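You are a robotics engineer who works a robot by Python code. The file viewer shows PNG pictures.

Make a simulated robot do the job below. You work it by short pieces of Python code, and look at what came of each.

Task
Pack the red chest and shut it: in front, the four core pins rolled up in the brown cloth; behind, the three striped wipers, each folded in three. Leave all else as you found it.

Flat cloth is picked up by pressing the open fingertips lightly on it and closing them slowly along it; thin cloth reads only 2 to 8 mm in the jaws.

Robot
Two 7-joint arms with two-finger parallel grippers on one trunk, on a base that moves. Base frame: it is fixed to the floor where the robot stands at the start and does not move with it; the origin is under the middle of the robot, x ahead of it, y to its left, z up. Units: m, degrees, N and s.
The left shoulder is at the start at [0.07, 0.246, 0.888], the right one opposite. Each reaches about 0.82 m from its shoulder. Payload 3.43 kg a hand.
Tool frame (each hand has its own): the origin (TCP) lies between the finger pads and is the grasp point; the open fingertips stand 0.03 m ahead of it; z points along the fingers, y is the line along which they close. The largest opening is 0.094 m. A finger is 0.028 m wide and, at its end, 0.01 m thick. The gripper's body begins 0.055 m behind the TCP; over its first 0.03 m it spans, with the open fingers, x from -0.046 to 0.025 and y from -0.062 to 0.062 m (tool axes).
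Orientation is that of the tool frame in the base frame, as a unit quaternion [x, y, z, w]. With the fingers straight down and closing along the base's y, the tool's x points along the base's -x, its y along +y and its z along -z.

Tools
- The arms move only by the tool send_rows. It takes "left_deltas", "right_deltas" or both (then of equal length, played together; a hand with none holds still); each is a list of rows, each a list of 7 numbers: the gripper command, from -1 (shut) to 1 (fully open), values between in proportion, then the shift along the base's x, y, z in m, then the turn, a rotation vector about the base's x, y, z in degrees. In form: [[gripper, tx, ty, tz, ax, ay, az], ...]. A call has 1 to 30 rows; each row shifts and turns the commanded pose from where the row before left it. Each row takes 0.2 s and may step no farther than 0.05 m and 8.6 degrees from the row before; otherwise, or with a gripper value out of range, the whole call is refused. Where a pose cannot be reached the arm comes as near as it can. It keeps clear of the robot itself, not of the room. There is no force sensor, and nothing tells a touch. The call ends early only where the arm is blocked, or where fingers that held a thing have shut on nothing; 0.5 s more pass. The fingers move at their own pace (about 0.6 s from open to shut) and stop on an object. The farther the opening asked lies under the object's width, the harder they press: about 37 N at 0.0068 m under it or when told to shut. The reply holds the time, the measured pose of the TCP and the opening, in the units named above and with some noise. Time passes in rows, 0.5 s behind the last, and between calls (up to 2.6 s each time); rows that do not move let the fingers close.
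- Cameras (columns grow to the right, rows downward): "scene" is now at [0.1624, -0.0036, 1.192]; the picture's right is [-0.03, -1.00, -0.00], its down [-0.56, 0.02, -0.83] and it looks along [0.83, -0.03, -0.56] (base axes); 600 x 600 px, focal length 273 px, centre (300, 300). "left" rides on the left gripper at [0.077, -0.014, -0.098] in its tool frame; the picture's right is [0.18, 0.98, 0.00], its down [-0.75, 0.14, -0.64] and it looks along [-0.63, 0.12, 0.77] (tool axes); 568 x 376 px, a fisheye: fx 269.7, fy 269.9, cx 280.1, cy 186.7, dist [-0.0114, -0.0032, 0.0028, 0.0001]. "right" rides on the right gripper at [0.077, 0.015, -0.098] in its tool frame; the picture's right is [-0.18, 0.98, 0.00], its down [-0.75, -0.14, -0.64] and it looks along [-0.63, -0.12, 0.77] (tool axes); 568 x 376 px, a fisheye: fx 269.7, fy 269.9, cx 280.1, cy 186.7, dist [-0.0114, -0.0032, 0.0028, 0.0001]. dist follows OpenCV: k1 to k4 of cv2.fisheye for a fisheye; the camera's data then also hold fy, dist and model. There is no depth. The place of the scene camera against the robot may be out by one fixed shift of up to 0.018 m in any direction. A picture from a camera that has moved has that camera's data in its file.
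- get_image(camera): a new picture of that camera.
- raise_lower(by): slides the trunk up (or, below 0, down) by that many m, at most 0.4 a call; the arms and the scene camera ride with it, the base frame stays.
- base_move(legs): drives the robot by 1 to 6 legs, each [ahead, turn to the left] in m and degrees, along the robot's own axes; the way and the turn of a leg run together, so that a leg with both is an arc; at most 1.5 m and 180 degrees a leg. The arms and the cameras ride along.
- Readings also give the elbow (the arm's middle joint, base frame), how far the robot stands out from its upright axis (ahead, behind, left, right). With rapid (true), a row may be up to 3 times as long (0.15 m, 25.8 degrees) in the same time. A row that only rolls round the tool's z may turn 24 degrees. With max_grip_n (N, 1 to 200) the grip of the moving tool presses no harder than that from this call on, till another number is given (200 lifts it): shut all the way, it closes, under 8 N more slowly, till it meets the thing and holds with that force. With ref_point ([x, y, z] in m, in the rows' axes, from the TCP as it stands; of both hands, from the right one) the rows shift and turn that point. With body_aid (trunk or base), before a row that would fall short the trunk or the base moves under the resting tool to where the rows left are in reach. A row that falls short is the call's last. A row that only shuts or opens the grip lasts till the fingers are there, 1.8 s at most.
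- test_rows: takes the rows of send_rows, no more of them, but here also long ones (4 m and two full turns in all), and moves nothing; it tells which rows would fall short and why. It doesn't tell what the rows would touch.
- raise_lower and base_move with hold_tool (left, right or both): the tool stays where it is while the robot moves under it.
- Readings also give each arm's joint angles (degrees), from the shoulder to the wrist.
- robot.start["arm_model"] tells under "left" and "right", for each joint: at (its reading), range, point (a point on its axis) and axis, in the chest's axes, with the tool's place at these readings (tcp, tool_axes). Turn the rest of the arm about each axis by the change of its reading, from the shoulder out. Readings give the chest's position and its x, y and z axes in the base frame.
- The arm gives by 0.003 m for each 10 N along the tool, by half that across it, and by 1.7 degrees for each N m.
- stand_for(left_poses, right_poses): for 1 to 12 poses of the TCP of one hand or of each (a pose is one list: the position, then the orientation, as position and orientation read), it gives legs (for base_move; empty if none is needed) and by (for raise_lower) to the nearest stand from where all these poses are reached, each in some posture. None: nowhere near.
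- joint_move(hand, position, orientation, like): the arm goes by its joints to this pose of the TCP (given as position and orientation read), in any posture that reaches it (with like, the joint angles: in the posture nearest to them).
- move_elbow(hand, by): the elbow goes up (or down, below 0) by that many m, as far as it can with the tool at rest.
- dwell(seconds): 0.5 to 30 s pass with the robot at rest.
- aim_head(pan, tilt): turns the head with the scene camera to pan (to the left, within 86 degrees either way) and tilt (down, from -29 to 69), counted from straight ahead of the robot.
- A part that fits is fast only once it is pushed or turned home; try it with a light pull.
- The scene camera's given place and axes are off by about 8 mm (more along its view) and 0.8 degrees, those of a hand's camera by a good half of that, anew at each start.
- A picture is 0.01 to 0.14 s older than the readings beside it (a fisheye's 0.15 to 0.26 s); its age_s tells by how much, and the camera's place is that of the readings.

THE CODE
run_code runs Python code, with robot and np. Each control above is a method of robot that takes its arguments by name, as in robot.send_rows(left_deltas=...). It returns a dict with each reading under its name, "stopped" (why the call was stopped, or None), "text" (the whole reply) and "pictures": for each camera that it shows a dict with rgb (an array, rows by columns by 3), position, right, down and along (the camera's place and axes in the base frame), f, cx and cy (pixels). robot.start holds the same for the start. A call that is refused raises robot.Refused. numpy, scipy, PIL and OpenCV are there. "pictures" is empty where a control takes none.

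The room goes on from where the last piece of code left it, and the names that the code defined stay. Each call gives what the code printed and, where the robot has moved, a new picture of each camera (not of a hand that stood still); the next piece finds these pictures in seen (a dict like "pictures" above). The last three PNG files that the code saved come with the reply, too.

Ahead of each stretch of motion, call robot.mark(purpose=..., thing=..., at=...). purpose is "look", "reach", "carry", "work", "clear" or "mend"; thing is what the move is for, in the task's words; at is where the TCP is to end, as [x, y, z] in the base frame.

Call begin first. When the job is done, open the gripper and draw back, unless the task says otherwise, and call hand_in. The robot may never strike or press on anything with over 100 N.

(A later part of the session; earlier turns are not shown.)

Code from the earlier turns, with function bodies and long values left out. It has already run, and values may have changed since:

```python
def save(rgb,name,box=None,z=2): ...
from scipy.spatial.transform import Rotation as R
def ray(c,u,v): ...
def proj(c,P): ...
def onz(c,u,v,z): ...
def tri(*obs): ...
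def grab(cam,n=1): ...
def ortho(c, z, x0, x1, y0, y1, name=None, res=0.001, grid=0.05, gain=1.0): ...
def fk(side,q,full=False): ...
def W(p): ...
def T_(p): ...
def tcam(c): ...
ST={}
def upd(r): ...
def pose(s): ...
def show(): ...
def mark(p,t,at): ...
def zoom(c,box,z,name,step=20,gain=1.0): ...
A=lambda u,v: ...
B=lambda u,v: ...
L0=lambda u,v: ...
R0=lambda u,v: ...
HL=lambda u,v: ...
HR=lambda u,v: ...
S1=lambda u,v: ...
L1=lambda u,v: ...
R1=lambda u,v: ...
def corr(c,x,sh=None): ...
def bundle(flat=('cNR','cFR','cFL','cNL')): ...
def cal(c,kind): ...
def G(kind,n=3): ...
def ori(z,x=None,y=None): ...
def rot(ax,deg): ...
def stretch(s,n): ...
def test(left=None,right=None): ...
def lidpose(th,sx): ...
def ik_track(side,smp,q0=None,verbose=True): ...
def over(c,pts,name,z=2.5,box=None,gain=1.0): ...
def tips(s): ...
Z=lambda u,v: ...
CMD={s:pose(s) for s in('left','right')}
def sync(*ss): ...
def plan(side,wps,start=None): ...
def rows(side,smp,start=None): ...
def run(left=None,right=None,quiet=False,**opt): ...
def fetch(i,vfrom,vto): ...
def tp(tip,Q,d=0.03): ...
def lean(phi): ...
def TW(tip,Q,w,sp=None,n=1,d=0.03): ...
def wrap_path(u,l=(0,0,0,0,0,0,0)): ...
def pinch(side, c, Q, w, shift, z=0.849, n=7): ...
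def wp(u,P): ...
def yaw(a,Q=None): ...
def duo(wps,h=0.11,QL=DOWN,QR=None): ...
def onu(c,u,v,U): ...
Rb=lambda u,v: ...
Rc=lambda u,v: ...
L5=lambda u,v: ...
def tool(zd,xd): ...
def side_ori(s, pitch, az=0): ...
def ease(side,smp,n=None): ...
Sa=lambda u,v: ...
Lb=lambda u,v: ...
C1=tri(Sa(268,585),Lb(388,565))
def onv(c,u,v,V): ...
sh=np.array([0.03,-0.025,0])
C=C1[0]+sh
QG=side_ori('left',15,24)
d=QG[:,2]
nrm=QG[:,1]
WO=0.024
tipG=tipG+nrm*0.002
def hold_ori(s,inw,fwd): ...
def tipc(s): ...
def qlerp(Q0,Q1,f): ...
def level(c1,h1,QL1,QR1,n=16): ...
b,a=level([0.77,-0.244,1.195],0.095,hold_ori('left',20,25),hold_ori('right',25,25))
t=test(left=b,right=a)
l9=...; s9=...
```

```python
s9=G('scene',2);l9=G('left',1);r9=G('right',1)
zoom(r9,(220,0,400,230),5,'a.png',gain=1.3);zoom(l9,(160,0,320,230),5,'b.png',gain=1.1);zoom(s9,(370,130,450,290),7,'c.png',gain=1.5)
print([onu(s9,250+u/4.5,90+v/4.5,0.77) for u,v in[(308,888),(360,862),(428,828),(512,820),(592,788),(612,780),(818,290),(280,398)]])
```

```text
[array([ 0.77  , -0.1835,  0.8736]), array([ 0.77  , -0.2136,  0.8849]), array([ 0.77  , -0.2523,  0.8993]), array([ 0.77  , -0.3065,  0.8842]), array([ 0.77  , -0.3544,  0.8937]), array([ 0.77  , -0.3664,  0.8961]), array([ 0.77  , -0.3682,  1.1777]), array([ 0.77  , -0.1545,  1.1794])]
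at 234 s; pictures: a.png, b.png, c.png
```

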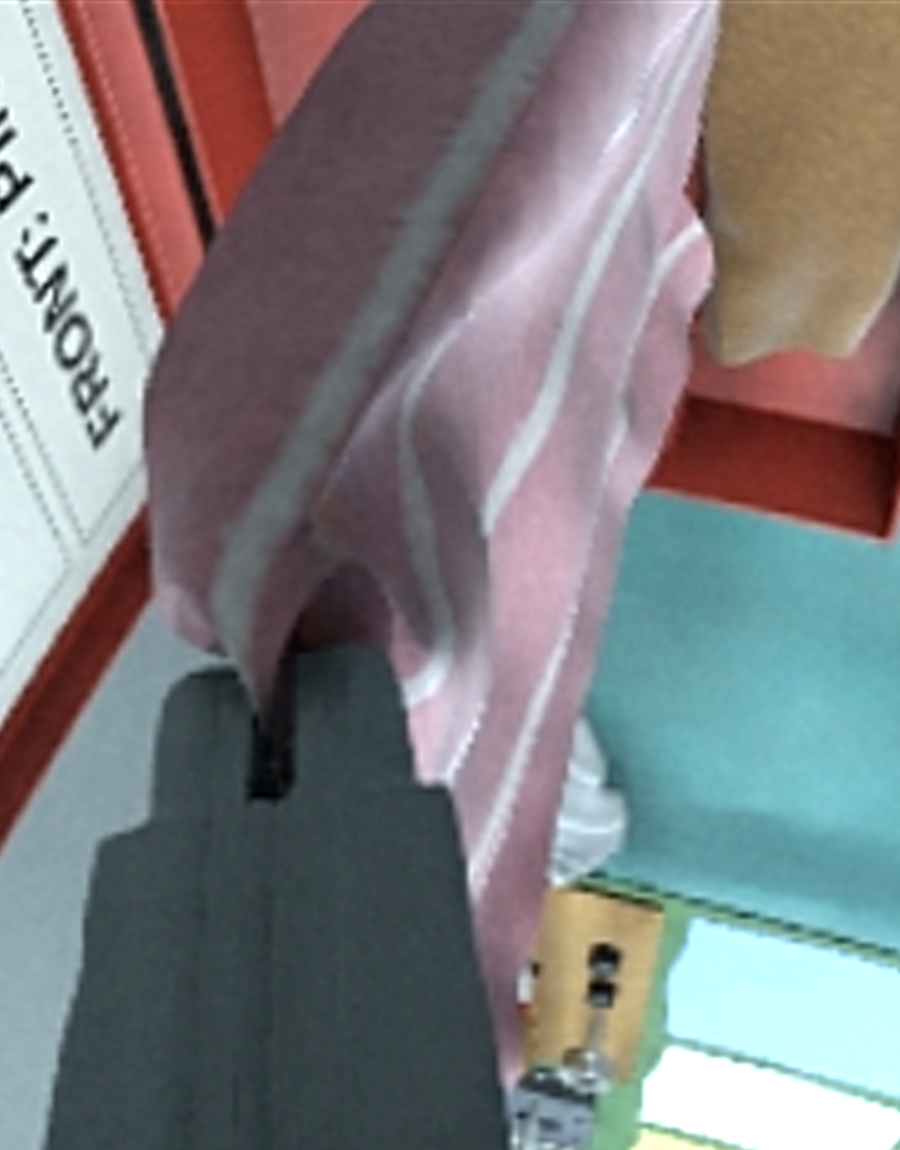

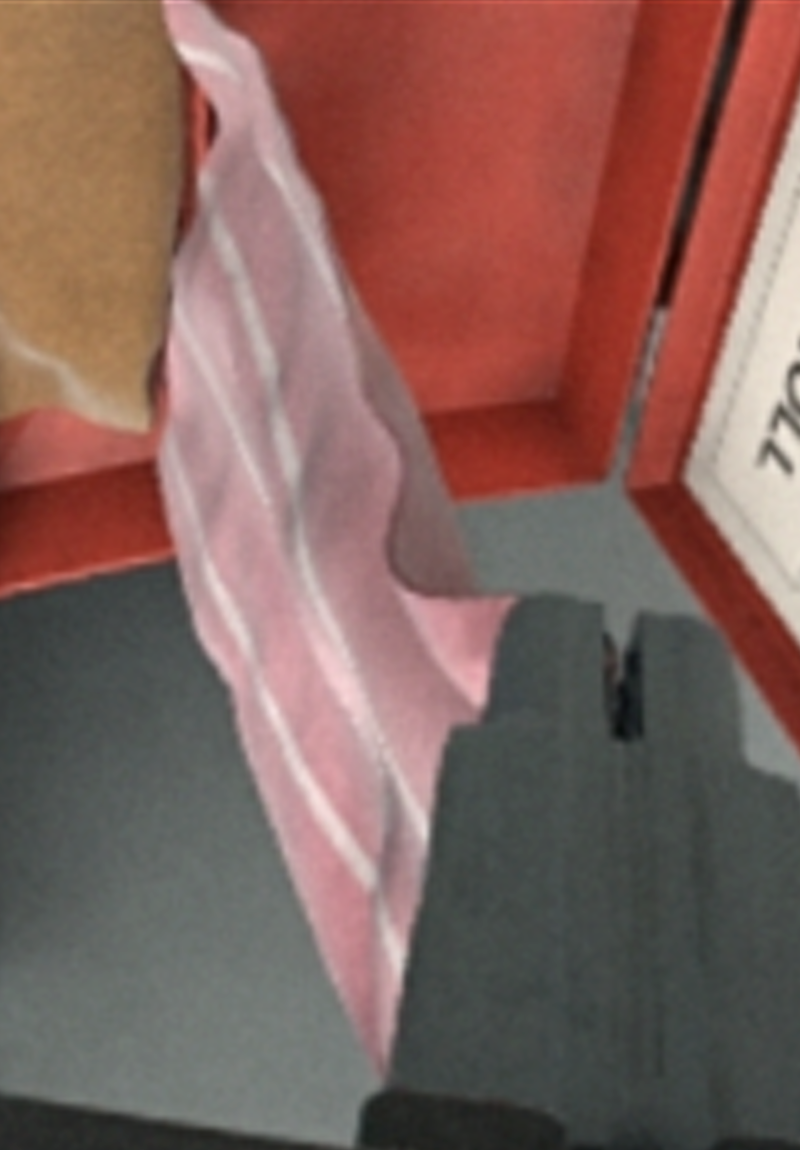

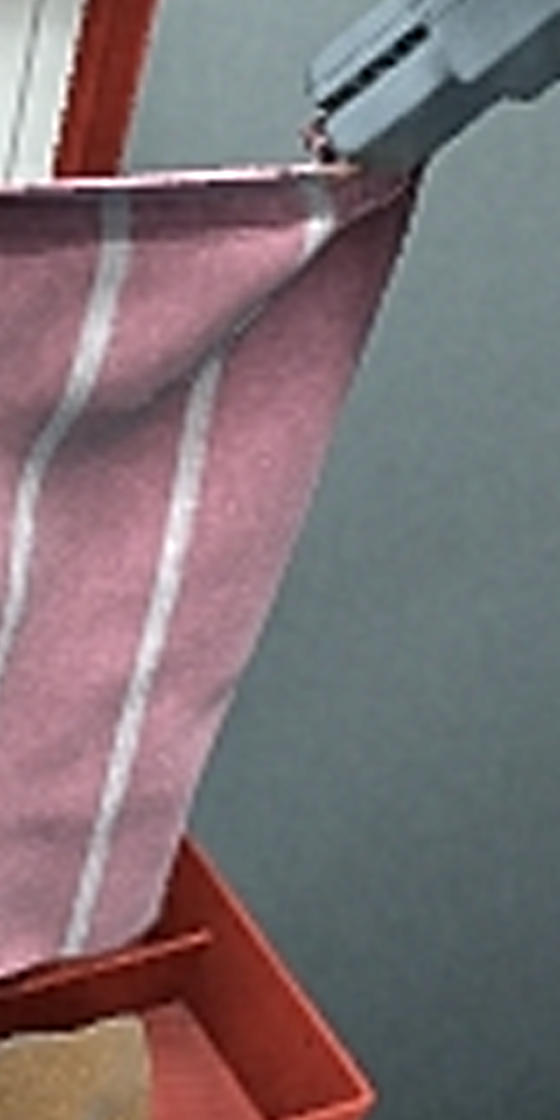

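```python
def unlevel(top,low,top1,low1,Qt,Ql,n=12):
    t0,l0=tipc(top),tipc(low);top1=np.array(top1,float);e0=l0-t0;h0=np.linalg.norm(e0);e0/=h0;e1=np.array(low1)-top1;h1=np.linalg.norm(e1);e1/=h1;ang=np.arccos(e0@e1);A_=[];B_=[]
    for f in np.linspace(0,1,n+1)[1:]:
        e=(np.sin((1-f)*ang)*e0+np.sin(f*ang)*e1)/np.sin(ang);t=t0+(top1-t0)*np.sin(f*np.pi/2)
        A_.append(TW(t,qlerp(CMD[top][1],Qt,f),0,1));B_.append(TW(t+e*(h0+(h1-h0)*f),qlerp(CMD[low][1],Ql,f),0,1))
    return {top:ease(top,plan(top,A_),n+3),low:ease(low,plan(low,B_),n+3)}
QR=side_ori('right',25,15)
m=unlevel('left','right',[0.74,-0.16,1.265],[0.735,-0.19,1.075],hold_ori('left',10,25),QR,9)
t=test(**m)
if 'every row' in t['text']:
    mark('mend','pink striped wiper',m['right'][-1][0]);run(**m)
    run(right=plan('right',[(None,None,0.035,None,2),TW(np.array([0.735,-0.19,1.06])-QR[:,2]*0.07,QR,0.05,0.018)]))
    upd(robot.dwell(seconds=2))
    s9=G('scene',1);r9=G('right',1)
    zoom(s9,(270,130,420,360),5,'a.png',gain=1.4);zoom(r9,(130,0,430,250),4,'b.png',gain=1.2)
```

```text
every row is in reach
left at [ 0.7271 -0.1558  1.2895] err [-0.0004 -0.001  -0.0023] ang 0.5 w 0.0017 q [ 130.   13.   89.   83.  -40. -113.   33.]
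right at [ 0.7291 -0.2176  1.0923] err [ 0.0011 -0.0013  0.0046] ang 0.7 w 0.0031 q [ 62.  51. 122.  99. -32. -73. -40.]
right at [ 0.7116 -0.2781  1.1016] err [ 0.     -0.0005 -0.0007] ang 0.3 w 0.05 q [ 62.  58. 124.  97. -23. -82. -41.]
at 242 s; pictures: scene, right, left, a.png, b.png
```

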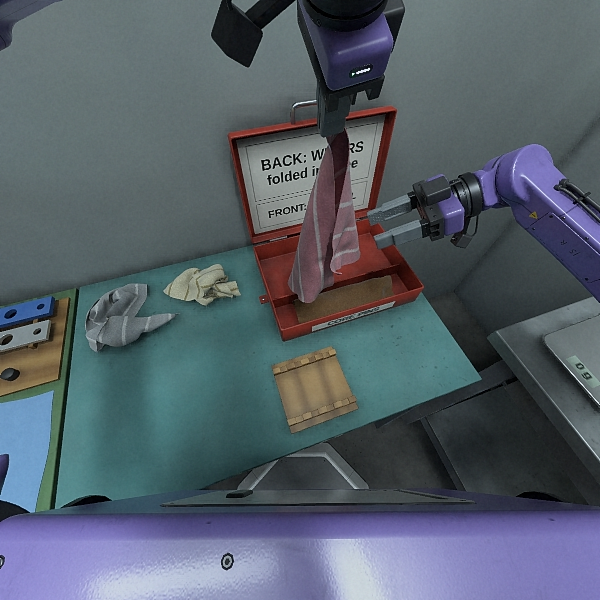

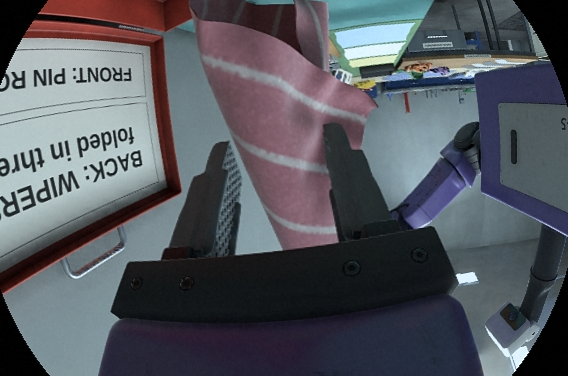

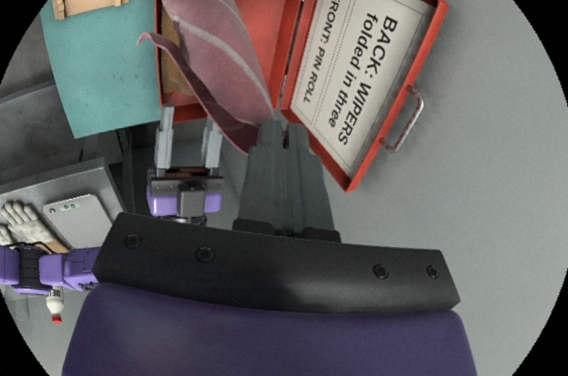

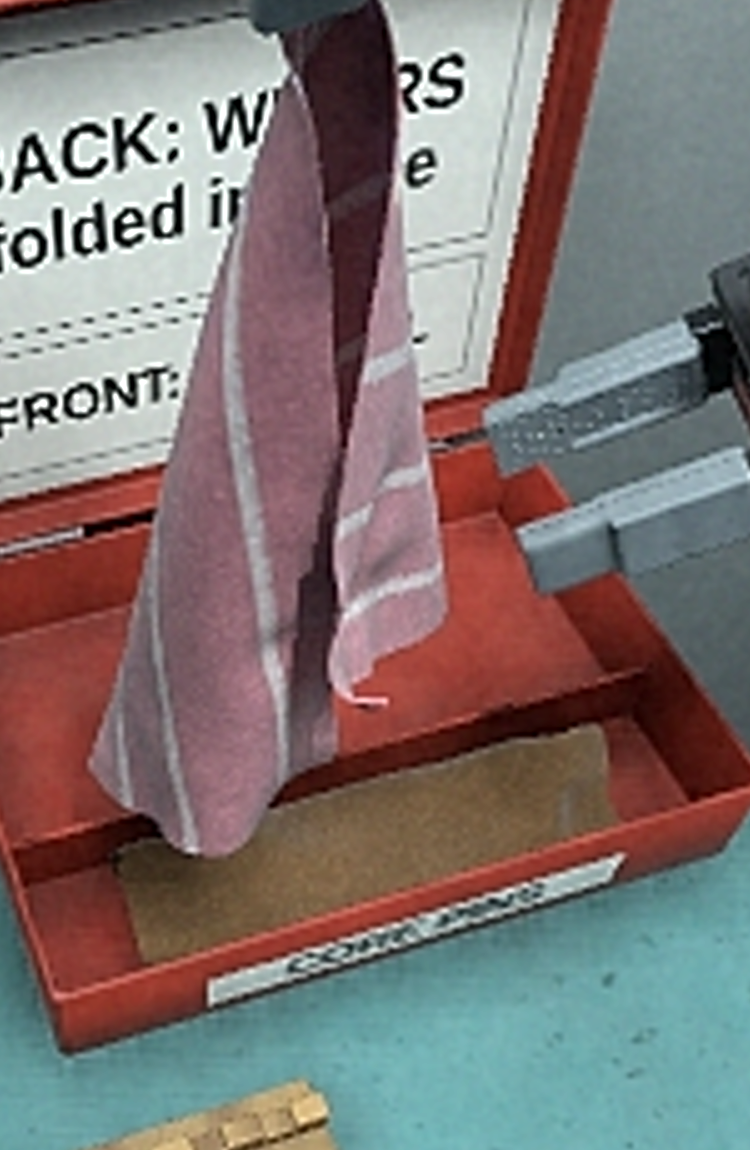

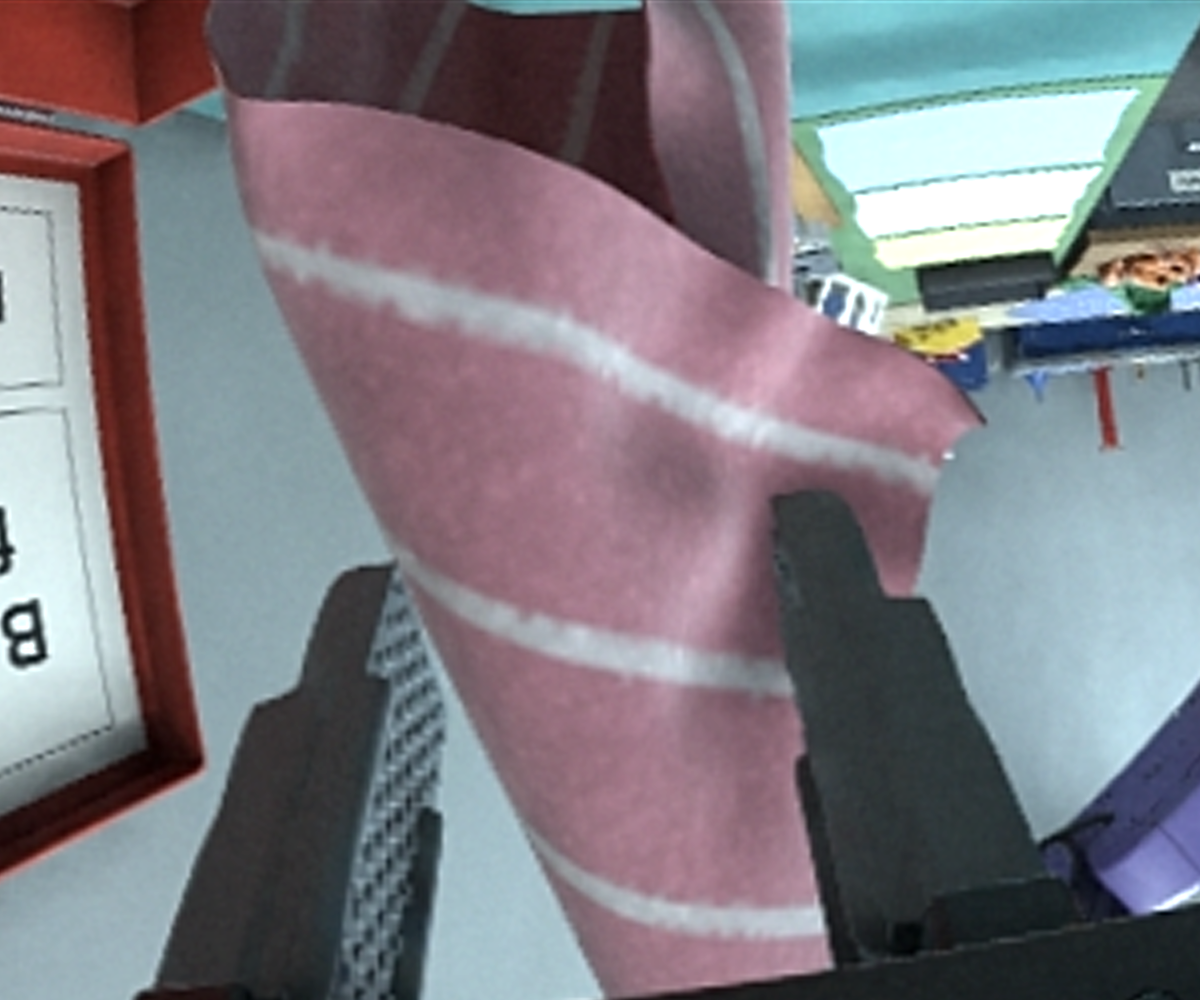

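```python
Sa=lambda u,v:(s9,270+u/5,130+v/5);Rb=lambda u,v:(r9,130+u/4,v/4)
l9=G('left',1)
print('tip',tri(Sa(387,703),Rb(985,422),(l9,138,43)))
print('s5 end',tri(Sa(342,620),Rb(938,485)),tri(Sa(336,690),Rb(938,485)))
print('s5 far',tri(Sa(441,577),Rb(258,243)))
print('edge far',tri(Sa(446,617),Rb(228,97)))
t0=tipc('left');Q0=CMD['left'][1]
b=ease('left',plan('left',[TW(t0,rot('z',60*f)@Q0,0,None,1) for f in np.linspace(0,1,9)[1:]]))
t=test(left=b)
if 'every row' in t['text']:
    mark('mend','pink striped wiper',b[-1][0]);run(left=b);upd(robot.dwell(seconds=2))
    s9=G('scene',1);r9=G('right',1);l9=G('left',1)
    zoom(s9,(270,130,420,360),5,'a.png',gain=1.4);zoom(r9,(130,0,430,250),4,'b.png',gain=1.2)
```

```text
tip (array([ 0.6598, -0.1743,  1.0719]), [0.0067, 0.0017, 0.0066])
s5 end (array([ 0.678 , -0.172 ,  1.0878]), [0.0067, 0.0067]) (array([ 0.6695, -0.1649,  1.0812]), [0.0045, 0.0045])
s5 far (array([ 0.7554, -0.257 ,  1.021 ]), [0.0065, 0.0065])
edge far (array([ 0.7531, -0.2623,  0.9974]), [0.0067, 0.0067])
every row is in reach
left at [ 0.728  -0.1689  1.293 ] err [-0.0013 -0.0007  0.0012] ang 0.4 w 0.0017 q [ 143.  -14.   61.   52.   -3. -133.   85.]
at 250 s; pictures: scene, left, a.png, b.png
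```

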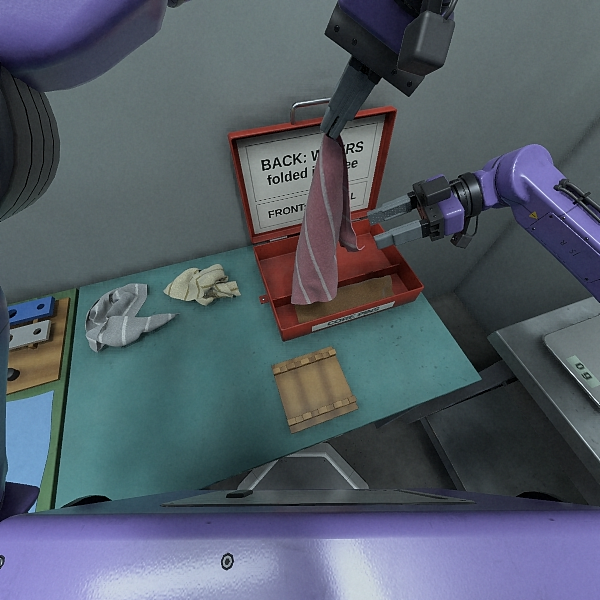

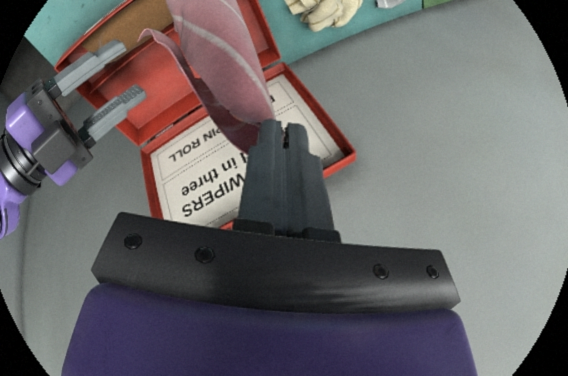

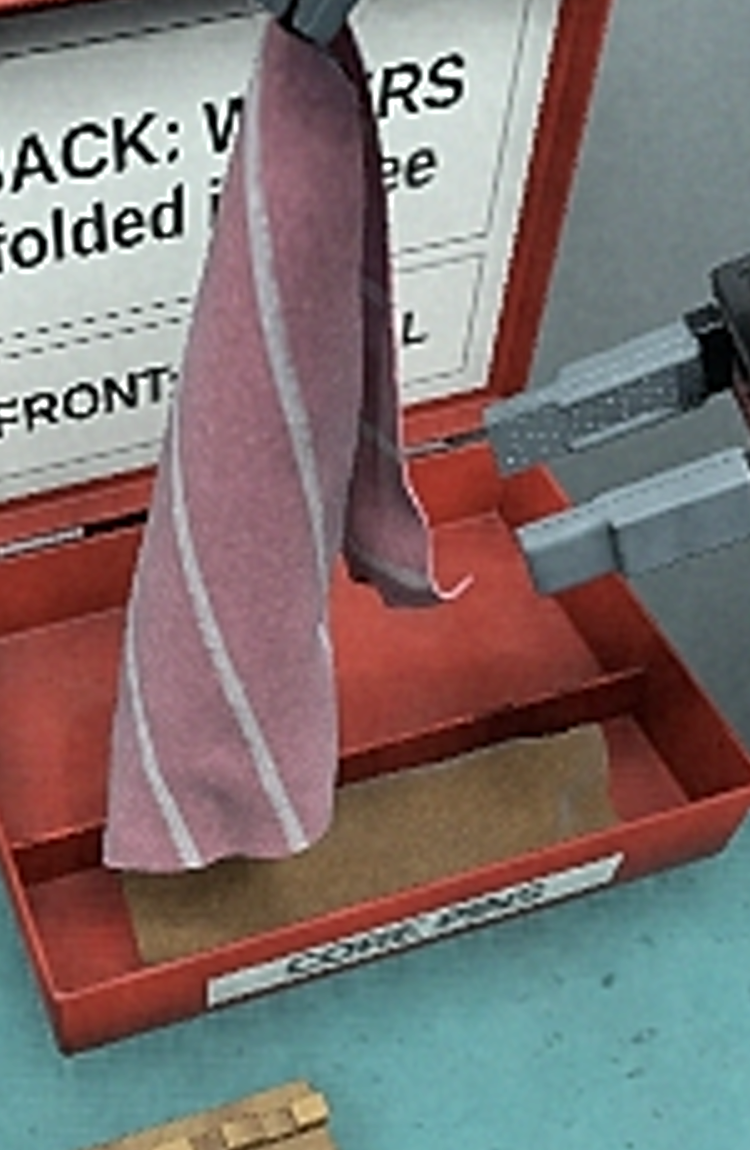

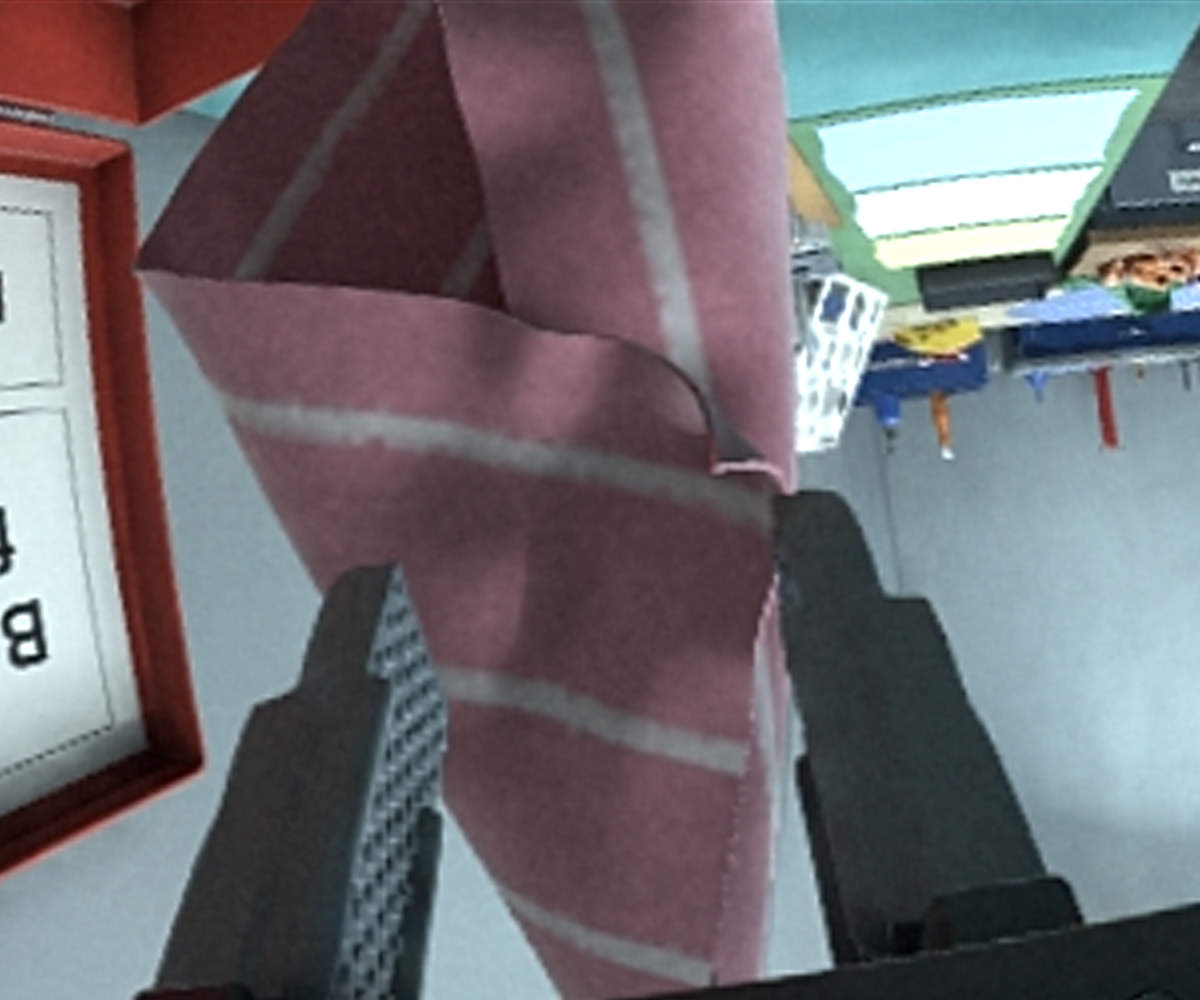

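```python
s9=G('scene',1);r9=G('right',1);l9=G('left',1)
def tipbox(s):
    p,Q=pose(s);w=ST[s+'_gripper_width'];return [p+Q@[x,a*w/2,0.03] for a in(-1,1) for x in(-0.012,0.012)]
over(s9,tipbox('right'),'a.png',10,(330,190,420,270),1.5)
over(r9,tipbox('right'),'b.png',7,(210,60,370,210),1.4)
over(l9,tipbox('right'),'c.png',7,(90,0,250,140),1.2)
```

```text
at 250 s; pictures: a.png, b.png, c.png
```

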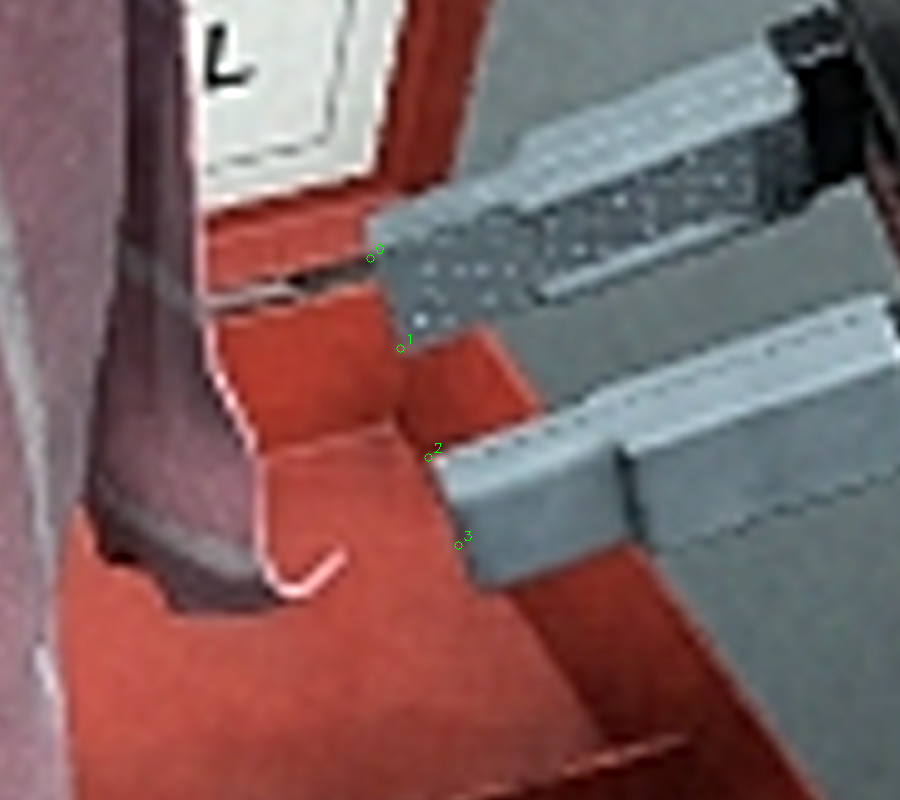

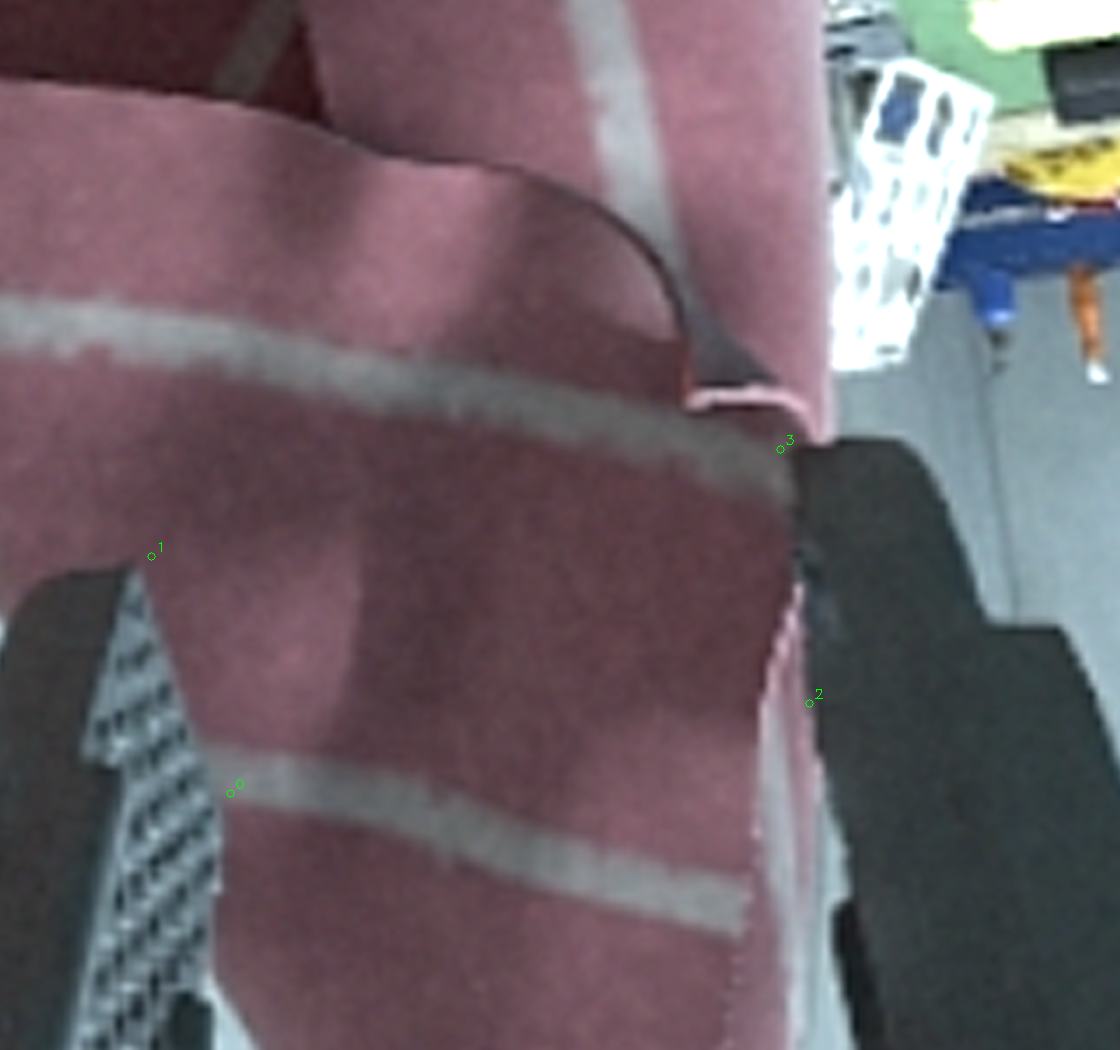

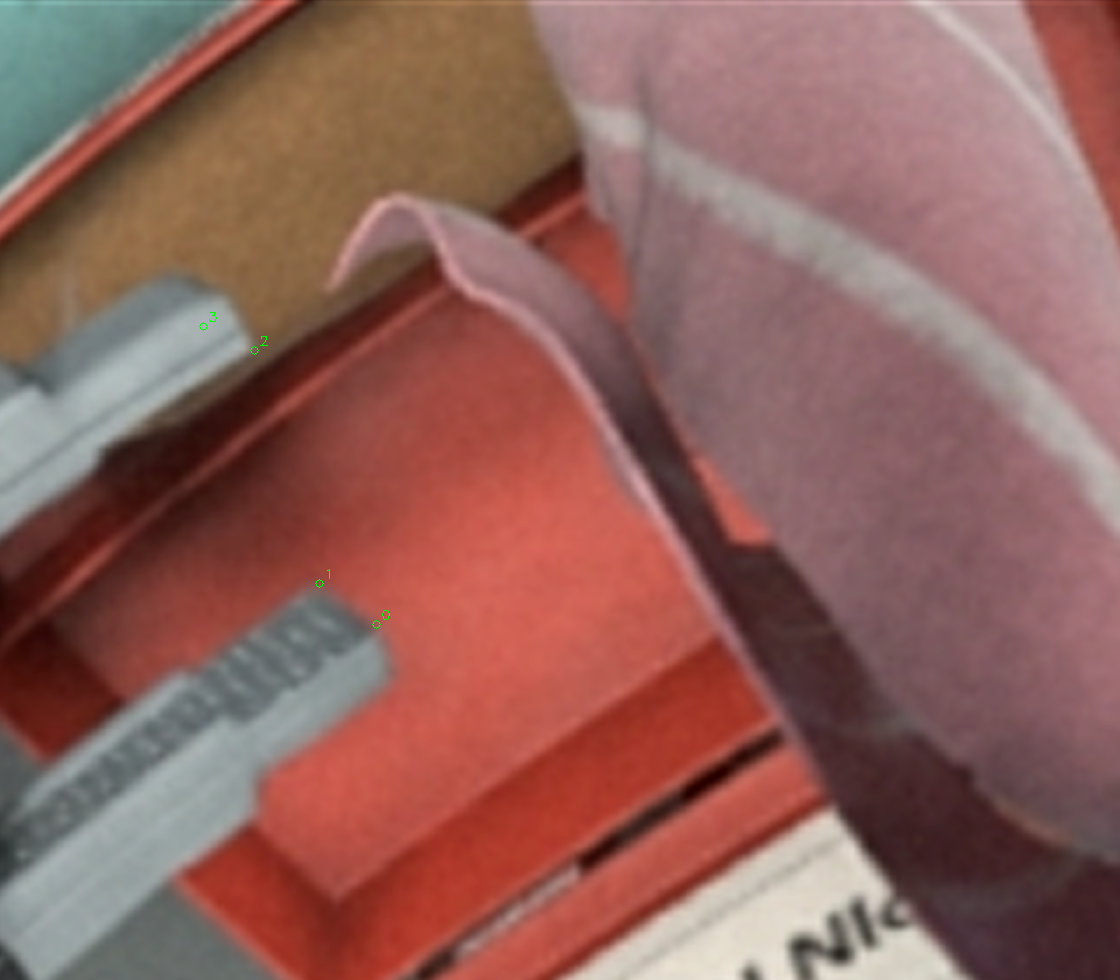

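```python
Sa=lambda u,v:(s9,330+u/10,190+v/10);Rb=lambda u,v:(r9,210+u/7,60+v/7);Lc=lambda u,v:(l9,90+u/7,v/7)
print('tip',tri(Sa(343,553),Rb(690,406),Lc(330,292)))
print('crease/side',tri(Sa(290,595),Rb(810,425),Lc(398,198)))
print('s5 end',tri(Sa(262,572),Lc(440,245)))
print('s4 end',tri(Sa(200,310),Rb(742,905)))
print('crease/bottom',tri(Sa(180,608),Rb(520,172)))
print('far fold',tri(Sa(105,555),(r9,130+135/4,270/4)))
```

```text
tip (array([ 0.7029, -0.2332,  1.0735]), [0.0009, 0.001, 0.0002])
crease/side (array([ 0.6953, -0.2171,  1.0769]), [0.0021, 0.0014, 0.0013])
s5 end (array([ 0.7071, -0.218 ,  1.0692]), [0.0022, 0.0022])
s4 end (array([ 0.7143, -0.2014,  1.1281]), [0.0003, 0.0003])
crease/bottom (array([ 0.7206, -0.2136,  1.0478]), [0.0009, 0.0009])
far fold (array([ 0.7913, -0.2367,  1.0042]), [0.015, 0.015])
at 250 s; pictures: none, as the robot has not moved
```

```python
QG=side_ori('right',8,62)
pre=[TW([0.70,-0.272,1.097],side_ori('right',20,30),0.035,0.02),TW([0.672,-0.242,1.097],side_ori('right',11,54),0.026,0.02),TW([0.6775,-0.225,1.098],QG,0.024,0.012)]
go=[TW([0.722,-0.202,1.094],QG,0.024,0.012)]
a=plan('right',pre+go);t=test(right=a)
if 'every row' in t['text']:
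    mark('mend','pink striped wiper',a[-1][0]);run(right=a)
    s9=G('scene',1);r9=G('right',1);l9=G('left',1)
    zoom(r9,(200,40,380,220),5,'a.png',gain=1.4);zoom(l9,(90,0,250,140),6,'b.png',gain=1.2)
```

```text
every row is in reach
right at [ 0.6966 -0.2164  1.098 ] err [ 0.0008 -0.0005 -0.0002] ang 0.6 w 0.023 q [  60.   73.  108.  137. -164.  -20.   73.]
at 256 s; pictures: scene, right, a.png, b.png
```

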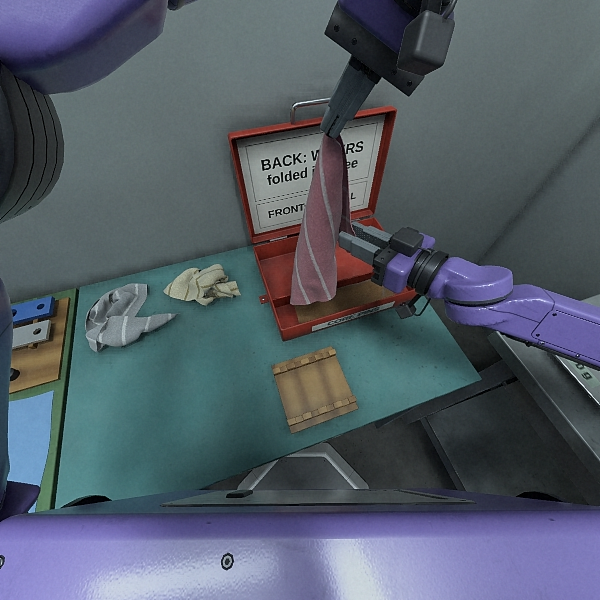

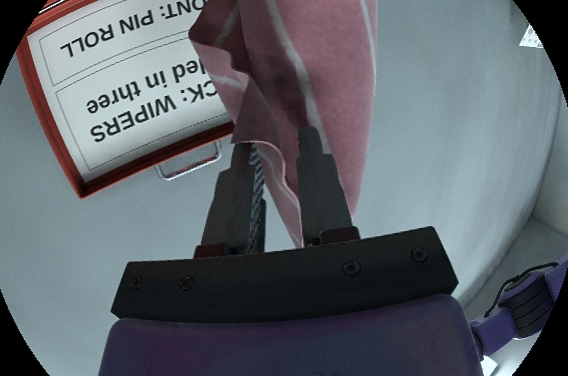

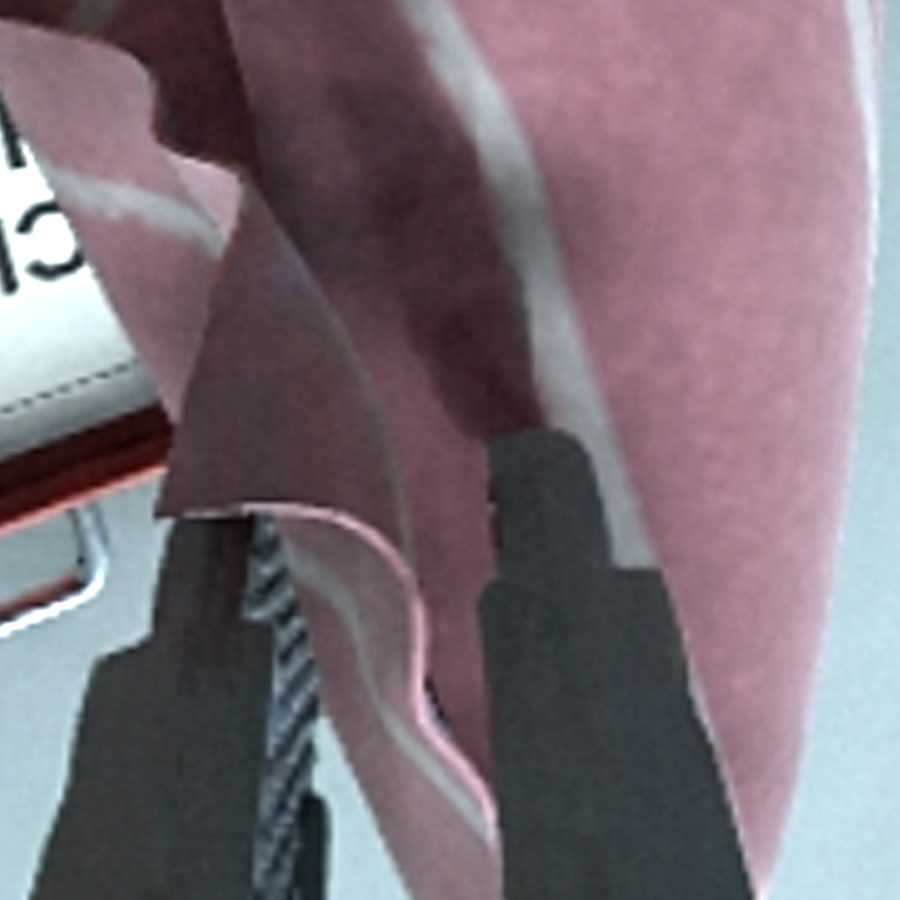

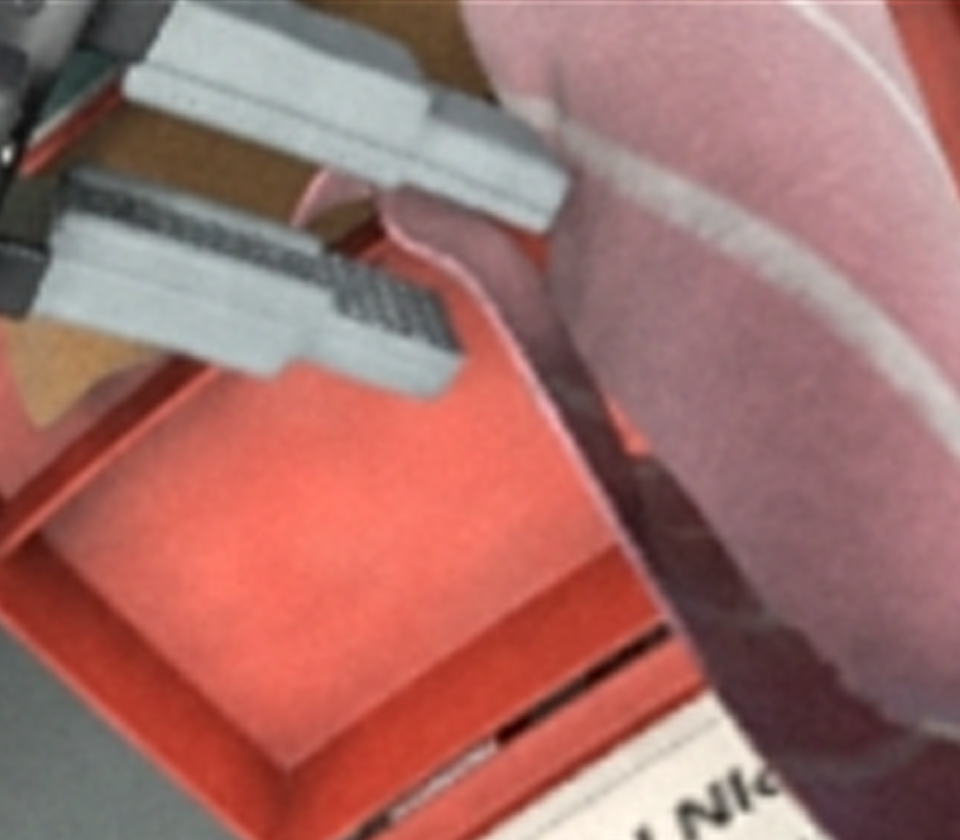

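```python
run(right=plan('right',[TW([0.722,-0.203,1.090],QG,0.0125,None,2),TW([0.718,-0.208,1.060],QG,0.0125,0.005)]))
r9=G('right',1);zoom(r9,(200,40,380,220),5,'a.png',gain=1.4)
l9=G('left',1);zoom(l9,(90,0,250,140),6,'b.png',gain=1.2)
```

```text
right at [ 0.6923 -0.2226  1.0638] err [ 0.0005 -0.0007 -0.0004] ang 0.7 w 0.0129 q [  37.   71.  125.  135. -165.  -18.   63.]
at 259 s; pictures: scene, right, a.png, b.png
```

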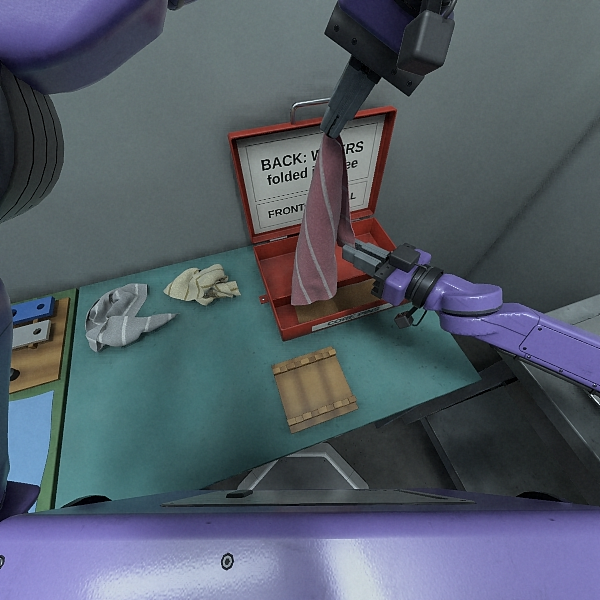

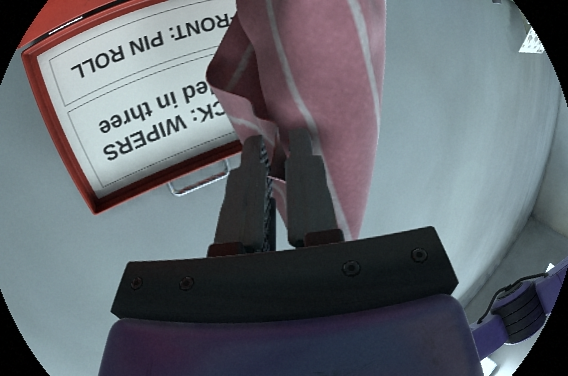

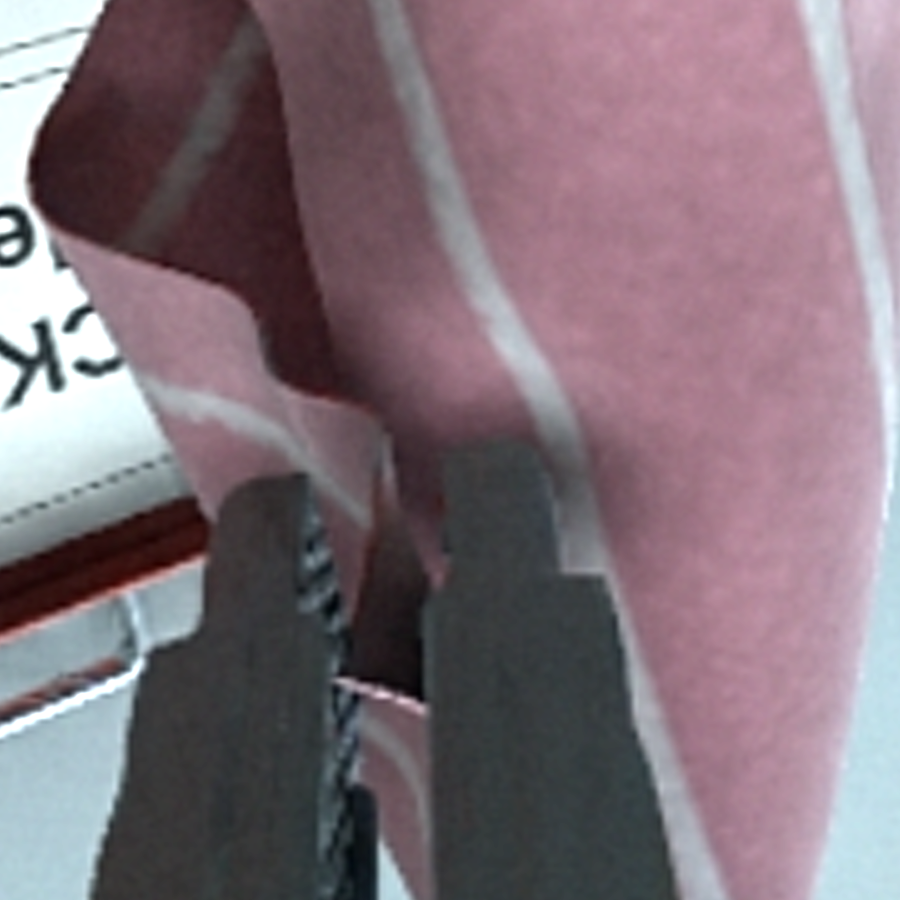

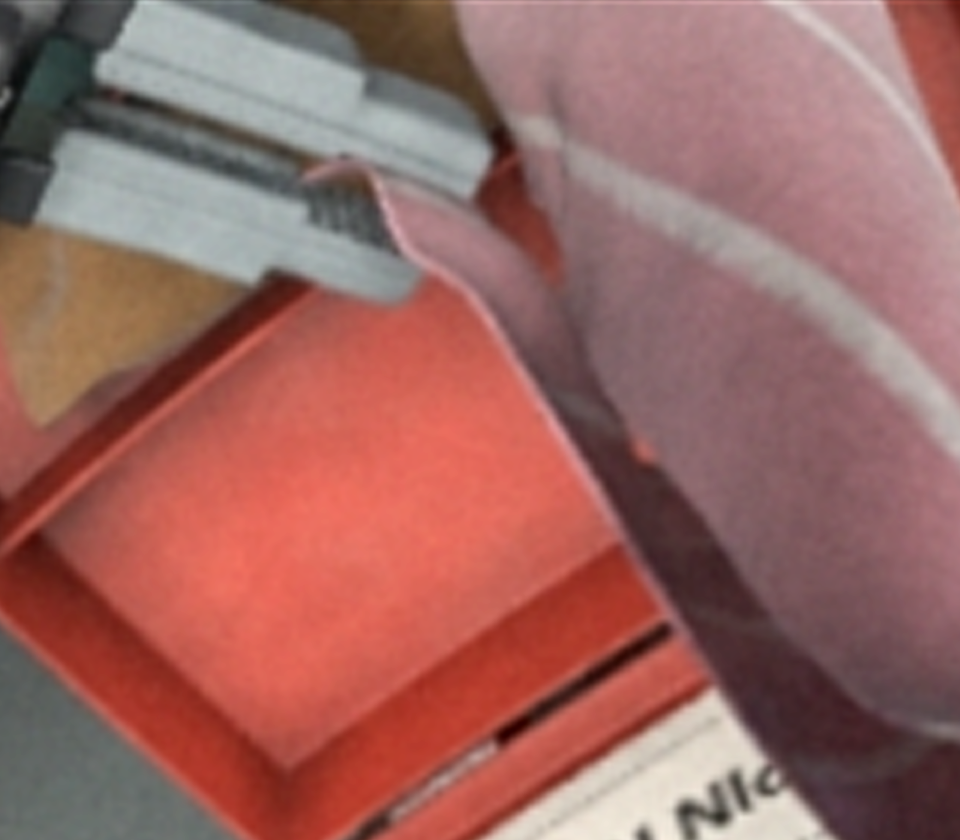

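```python
print('elbow',T_(ST['right_elbow']))
run(right=plan('right',[TW([0.718,-0.208,1.063],QG,0.0,None,2),(None,None,0,None,1)]))
print(np.linalg.norm(tipc('left')-tipc('right')))
if ST['right_gripper_width']>0.0008:
    b,a=level([0.80,-0.244,1.20],0.104,hold_ori('left',20,25),hold_ori('right',20,25),14)
    t=test(left=b,right=a)
    if 'every row' in t['text']:
        mark('work','pink striped wiper',a[-1][0]);run(left=b,right=a)
        s9=G('scene',1);l9=G('left',1);r9=G('right',1)
        zoom(s9,(250,90,470,340),4.5,'a.png',gain=1.4)
```

```text
elbow [ 0.257  -0.5112  1.103 ]
right at [ 0.6914 -0.2227  1.0662] err [-0.0003 -0.0008 -0.001 ] ang 0.5 w 0.0019 q [  36.   71.  126.  136. -165.  -17.   63.]
0.2087869727736862
every row is in reach
left at [ 0.7877 -0.1301  1.2269] err [-0.0004 -0.0003  0.0014] ang 0.2 w 0.0017 q [119.  27.  89.  94. -58. -94.  22.]
right at [ 0.7889 -0.3585  1.2249] err [ 0.0008 -0.0002 -0.0006] ang 0.5 w 0.0019 q [112.  45.  91.  75. -36. -97. -49.]
at 265 s; pictures: scene, right, left, a.png
```

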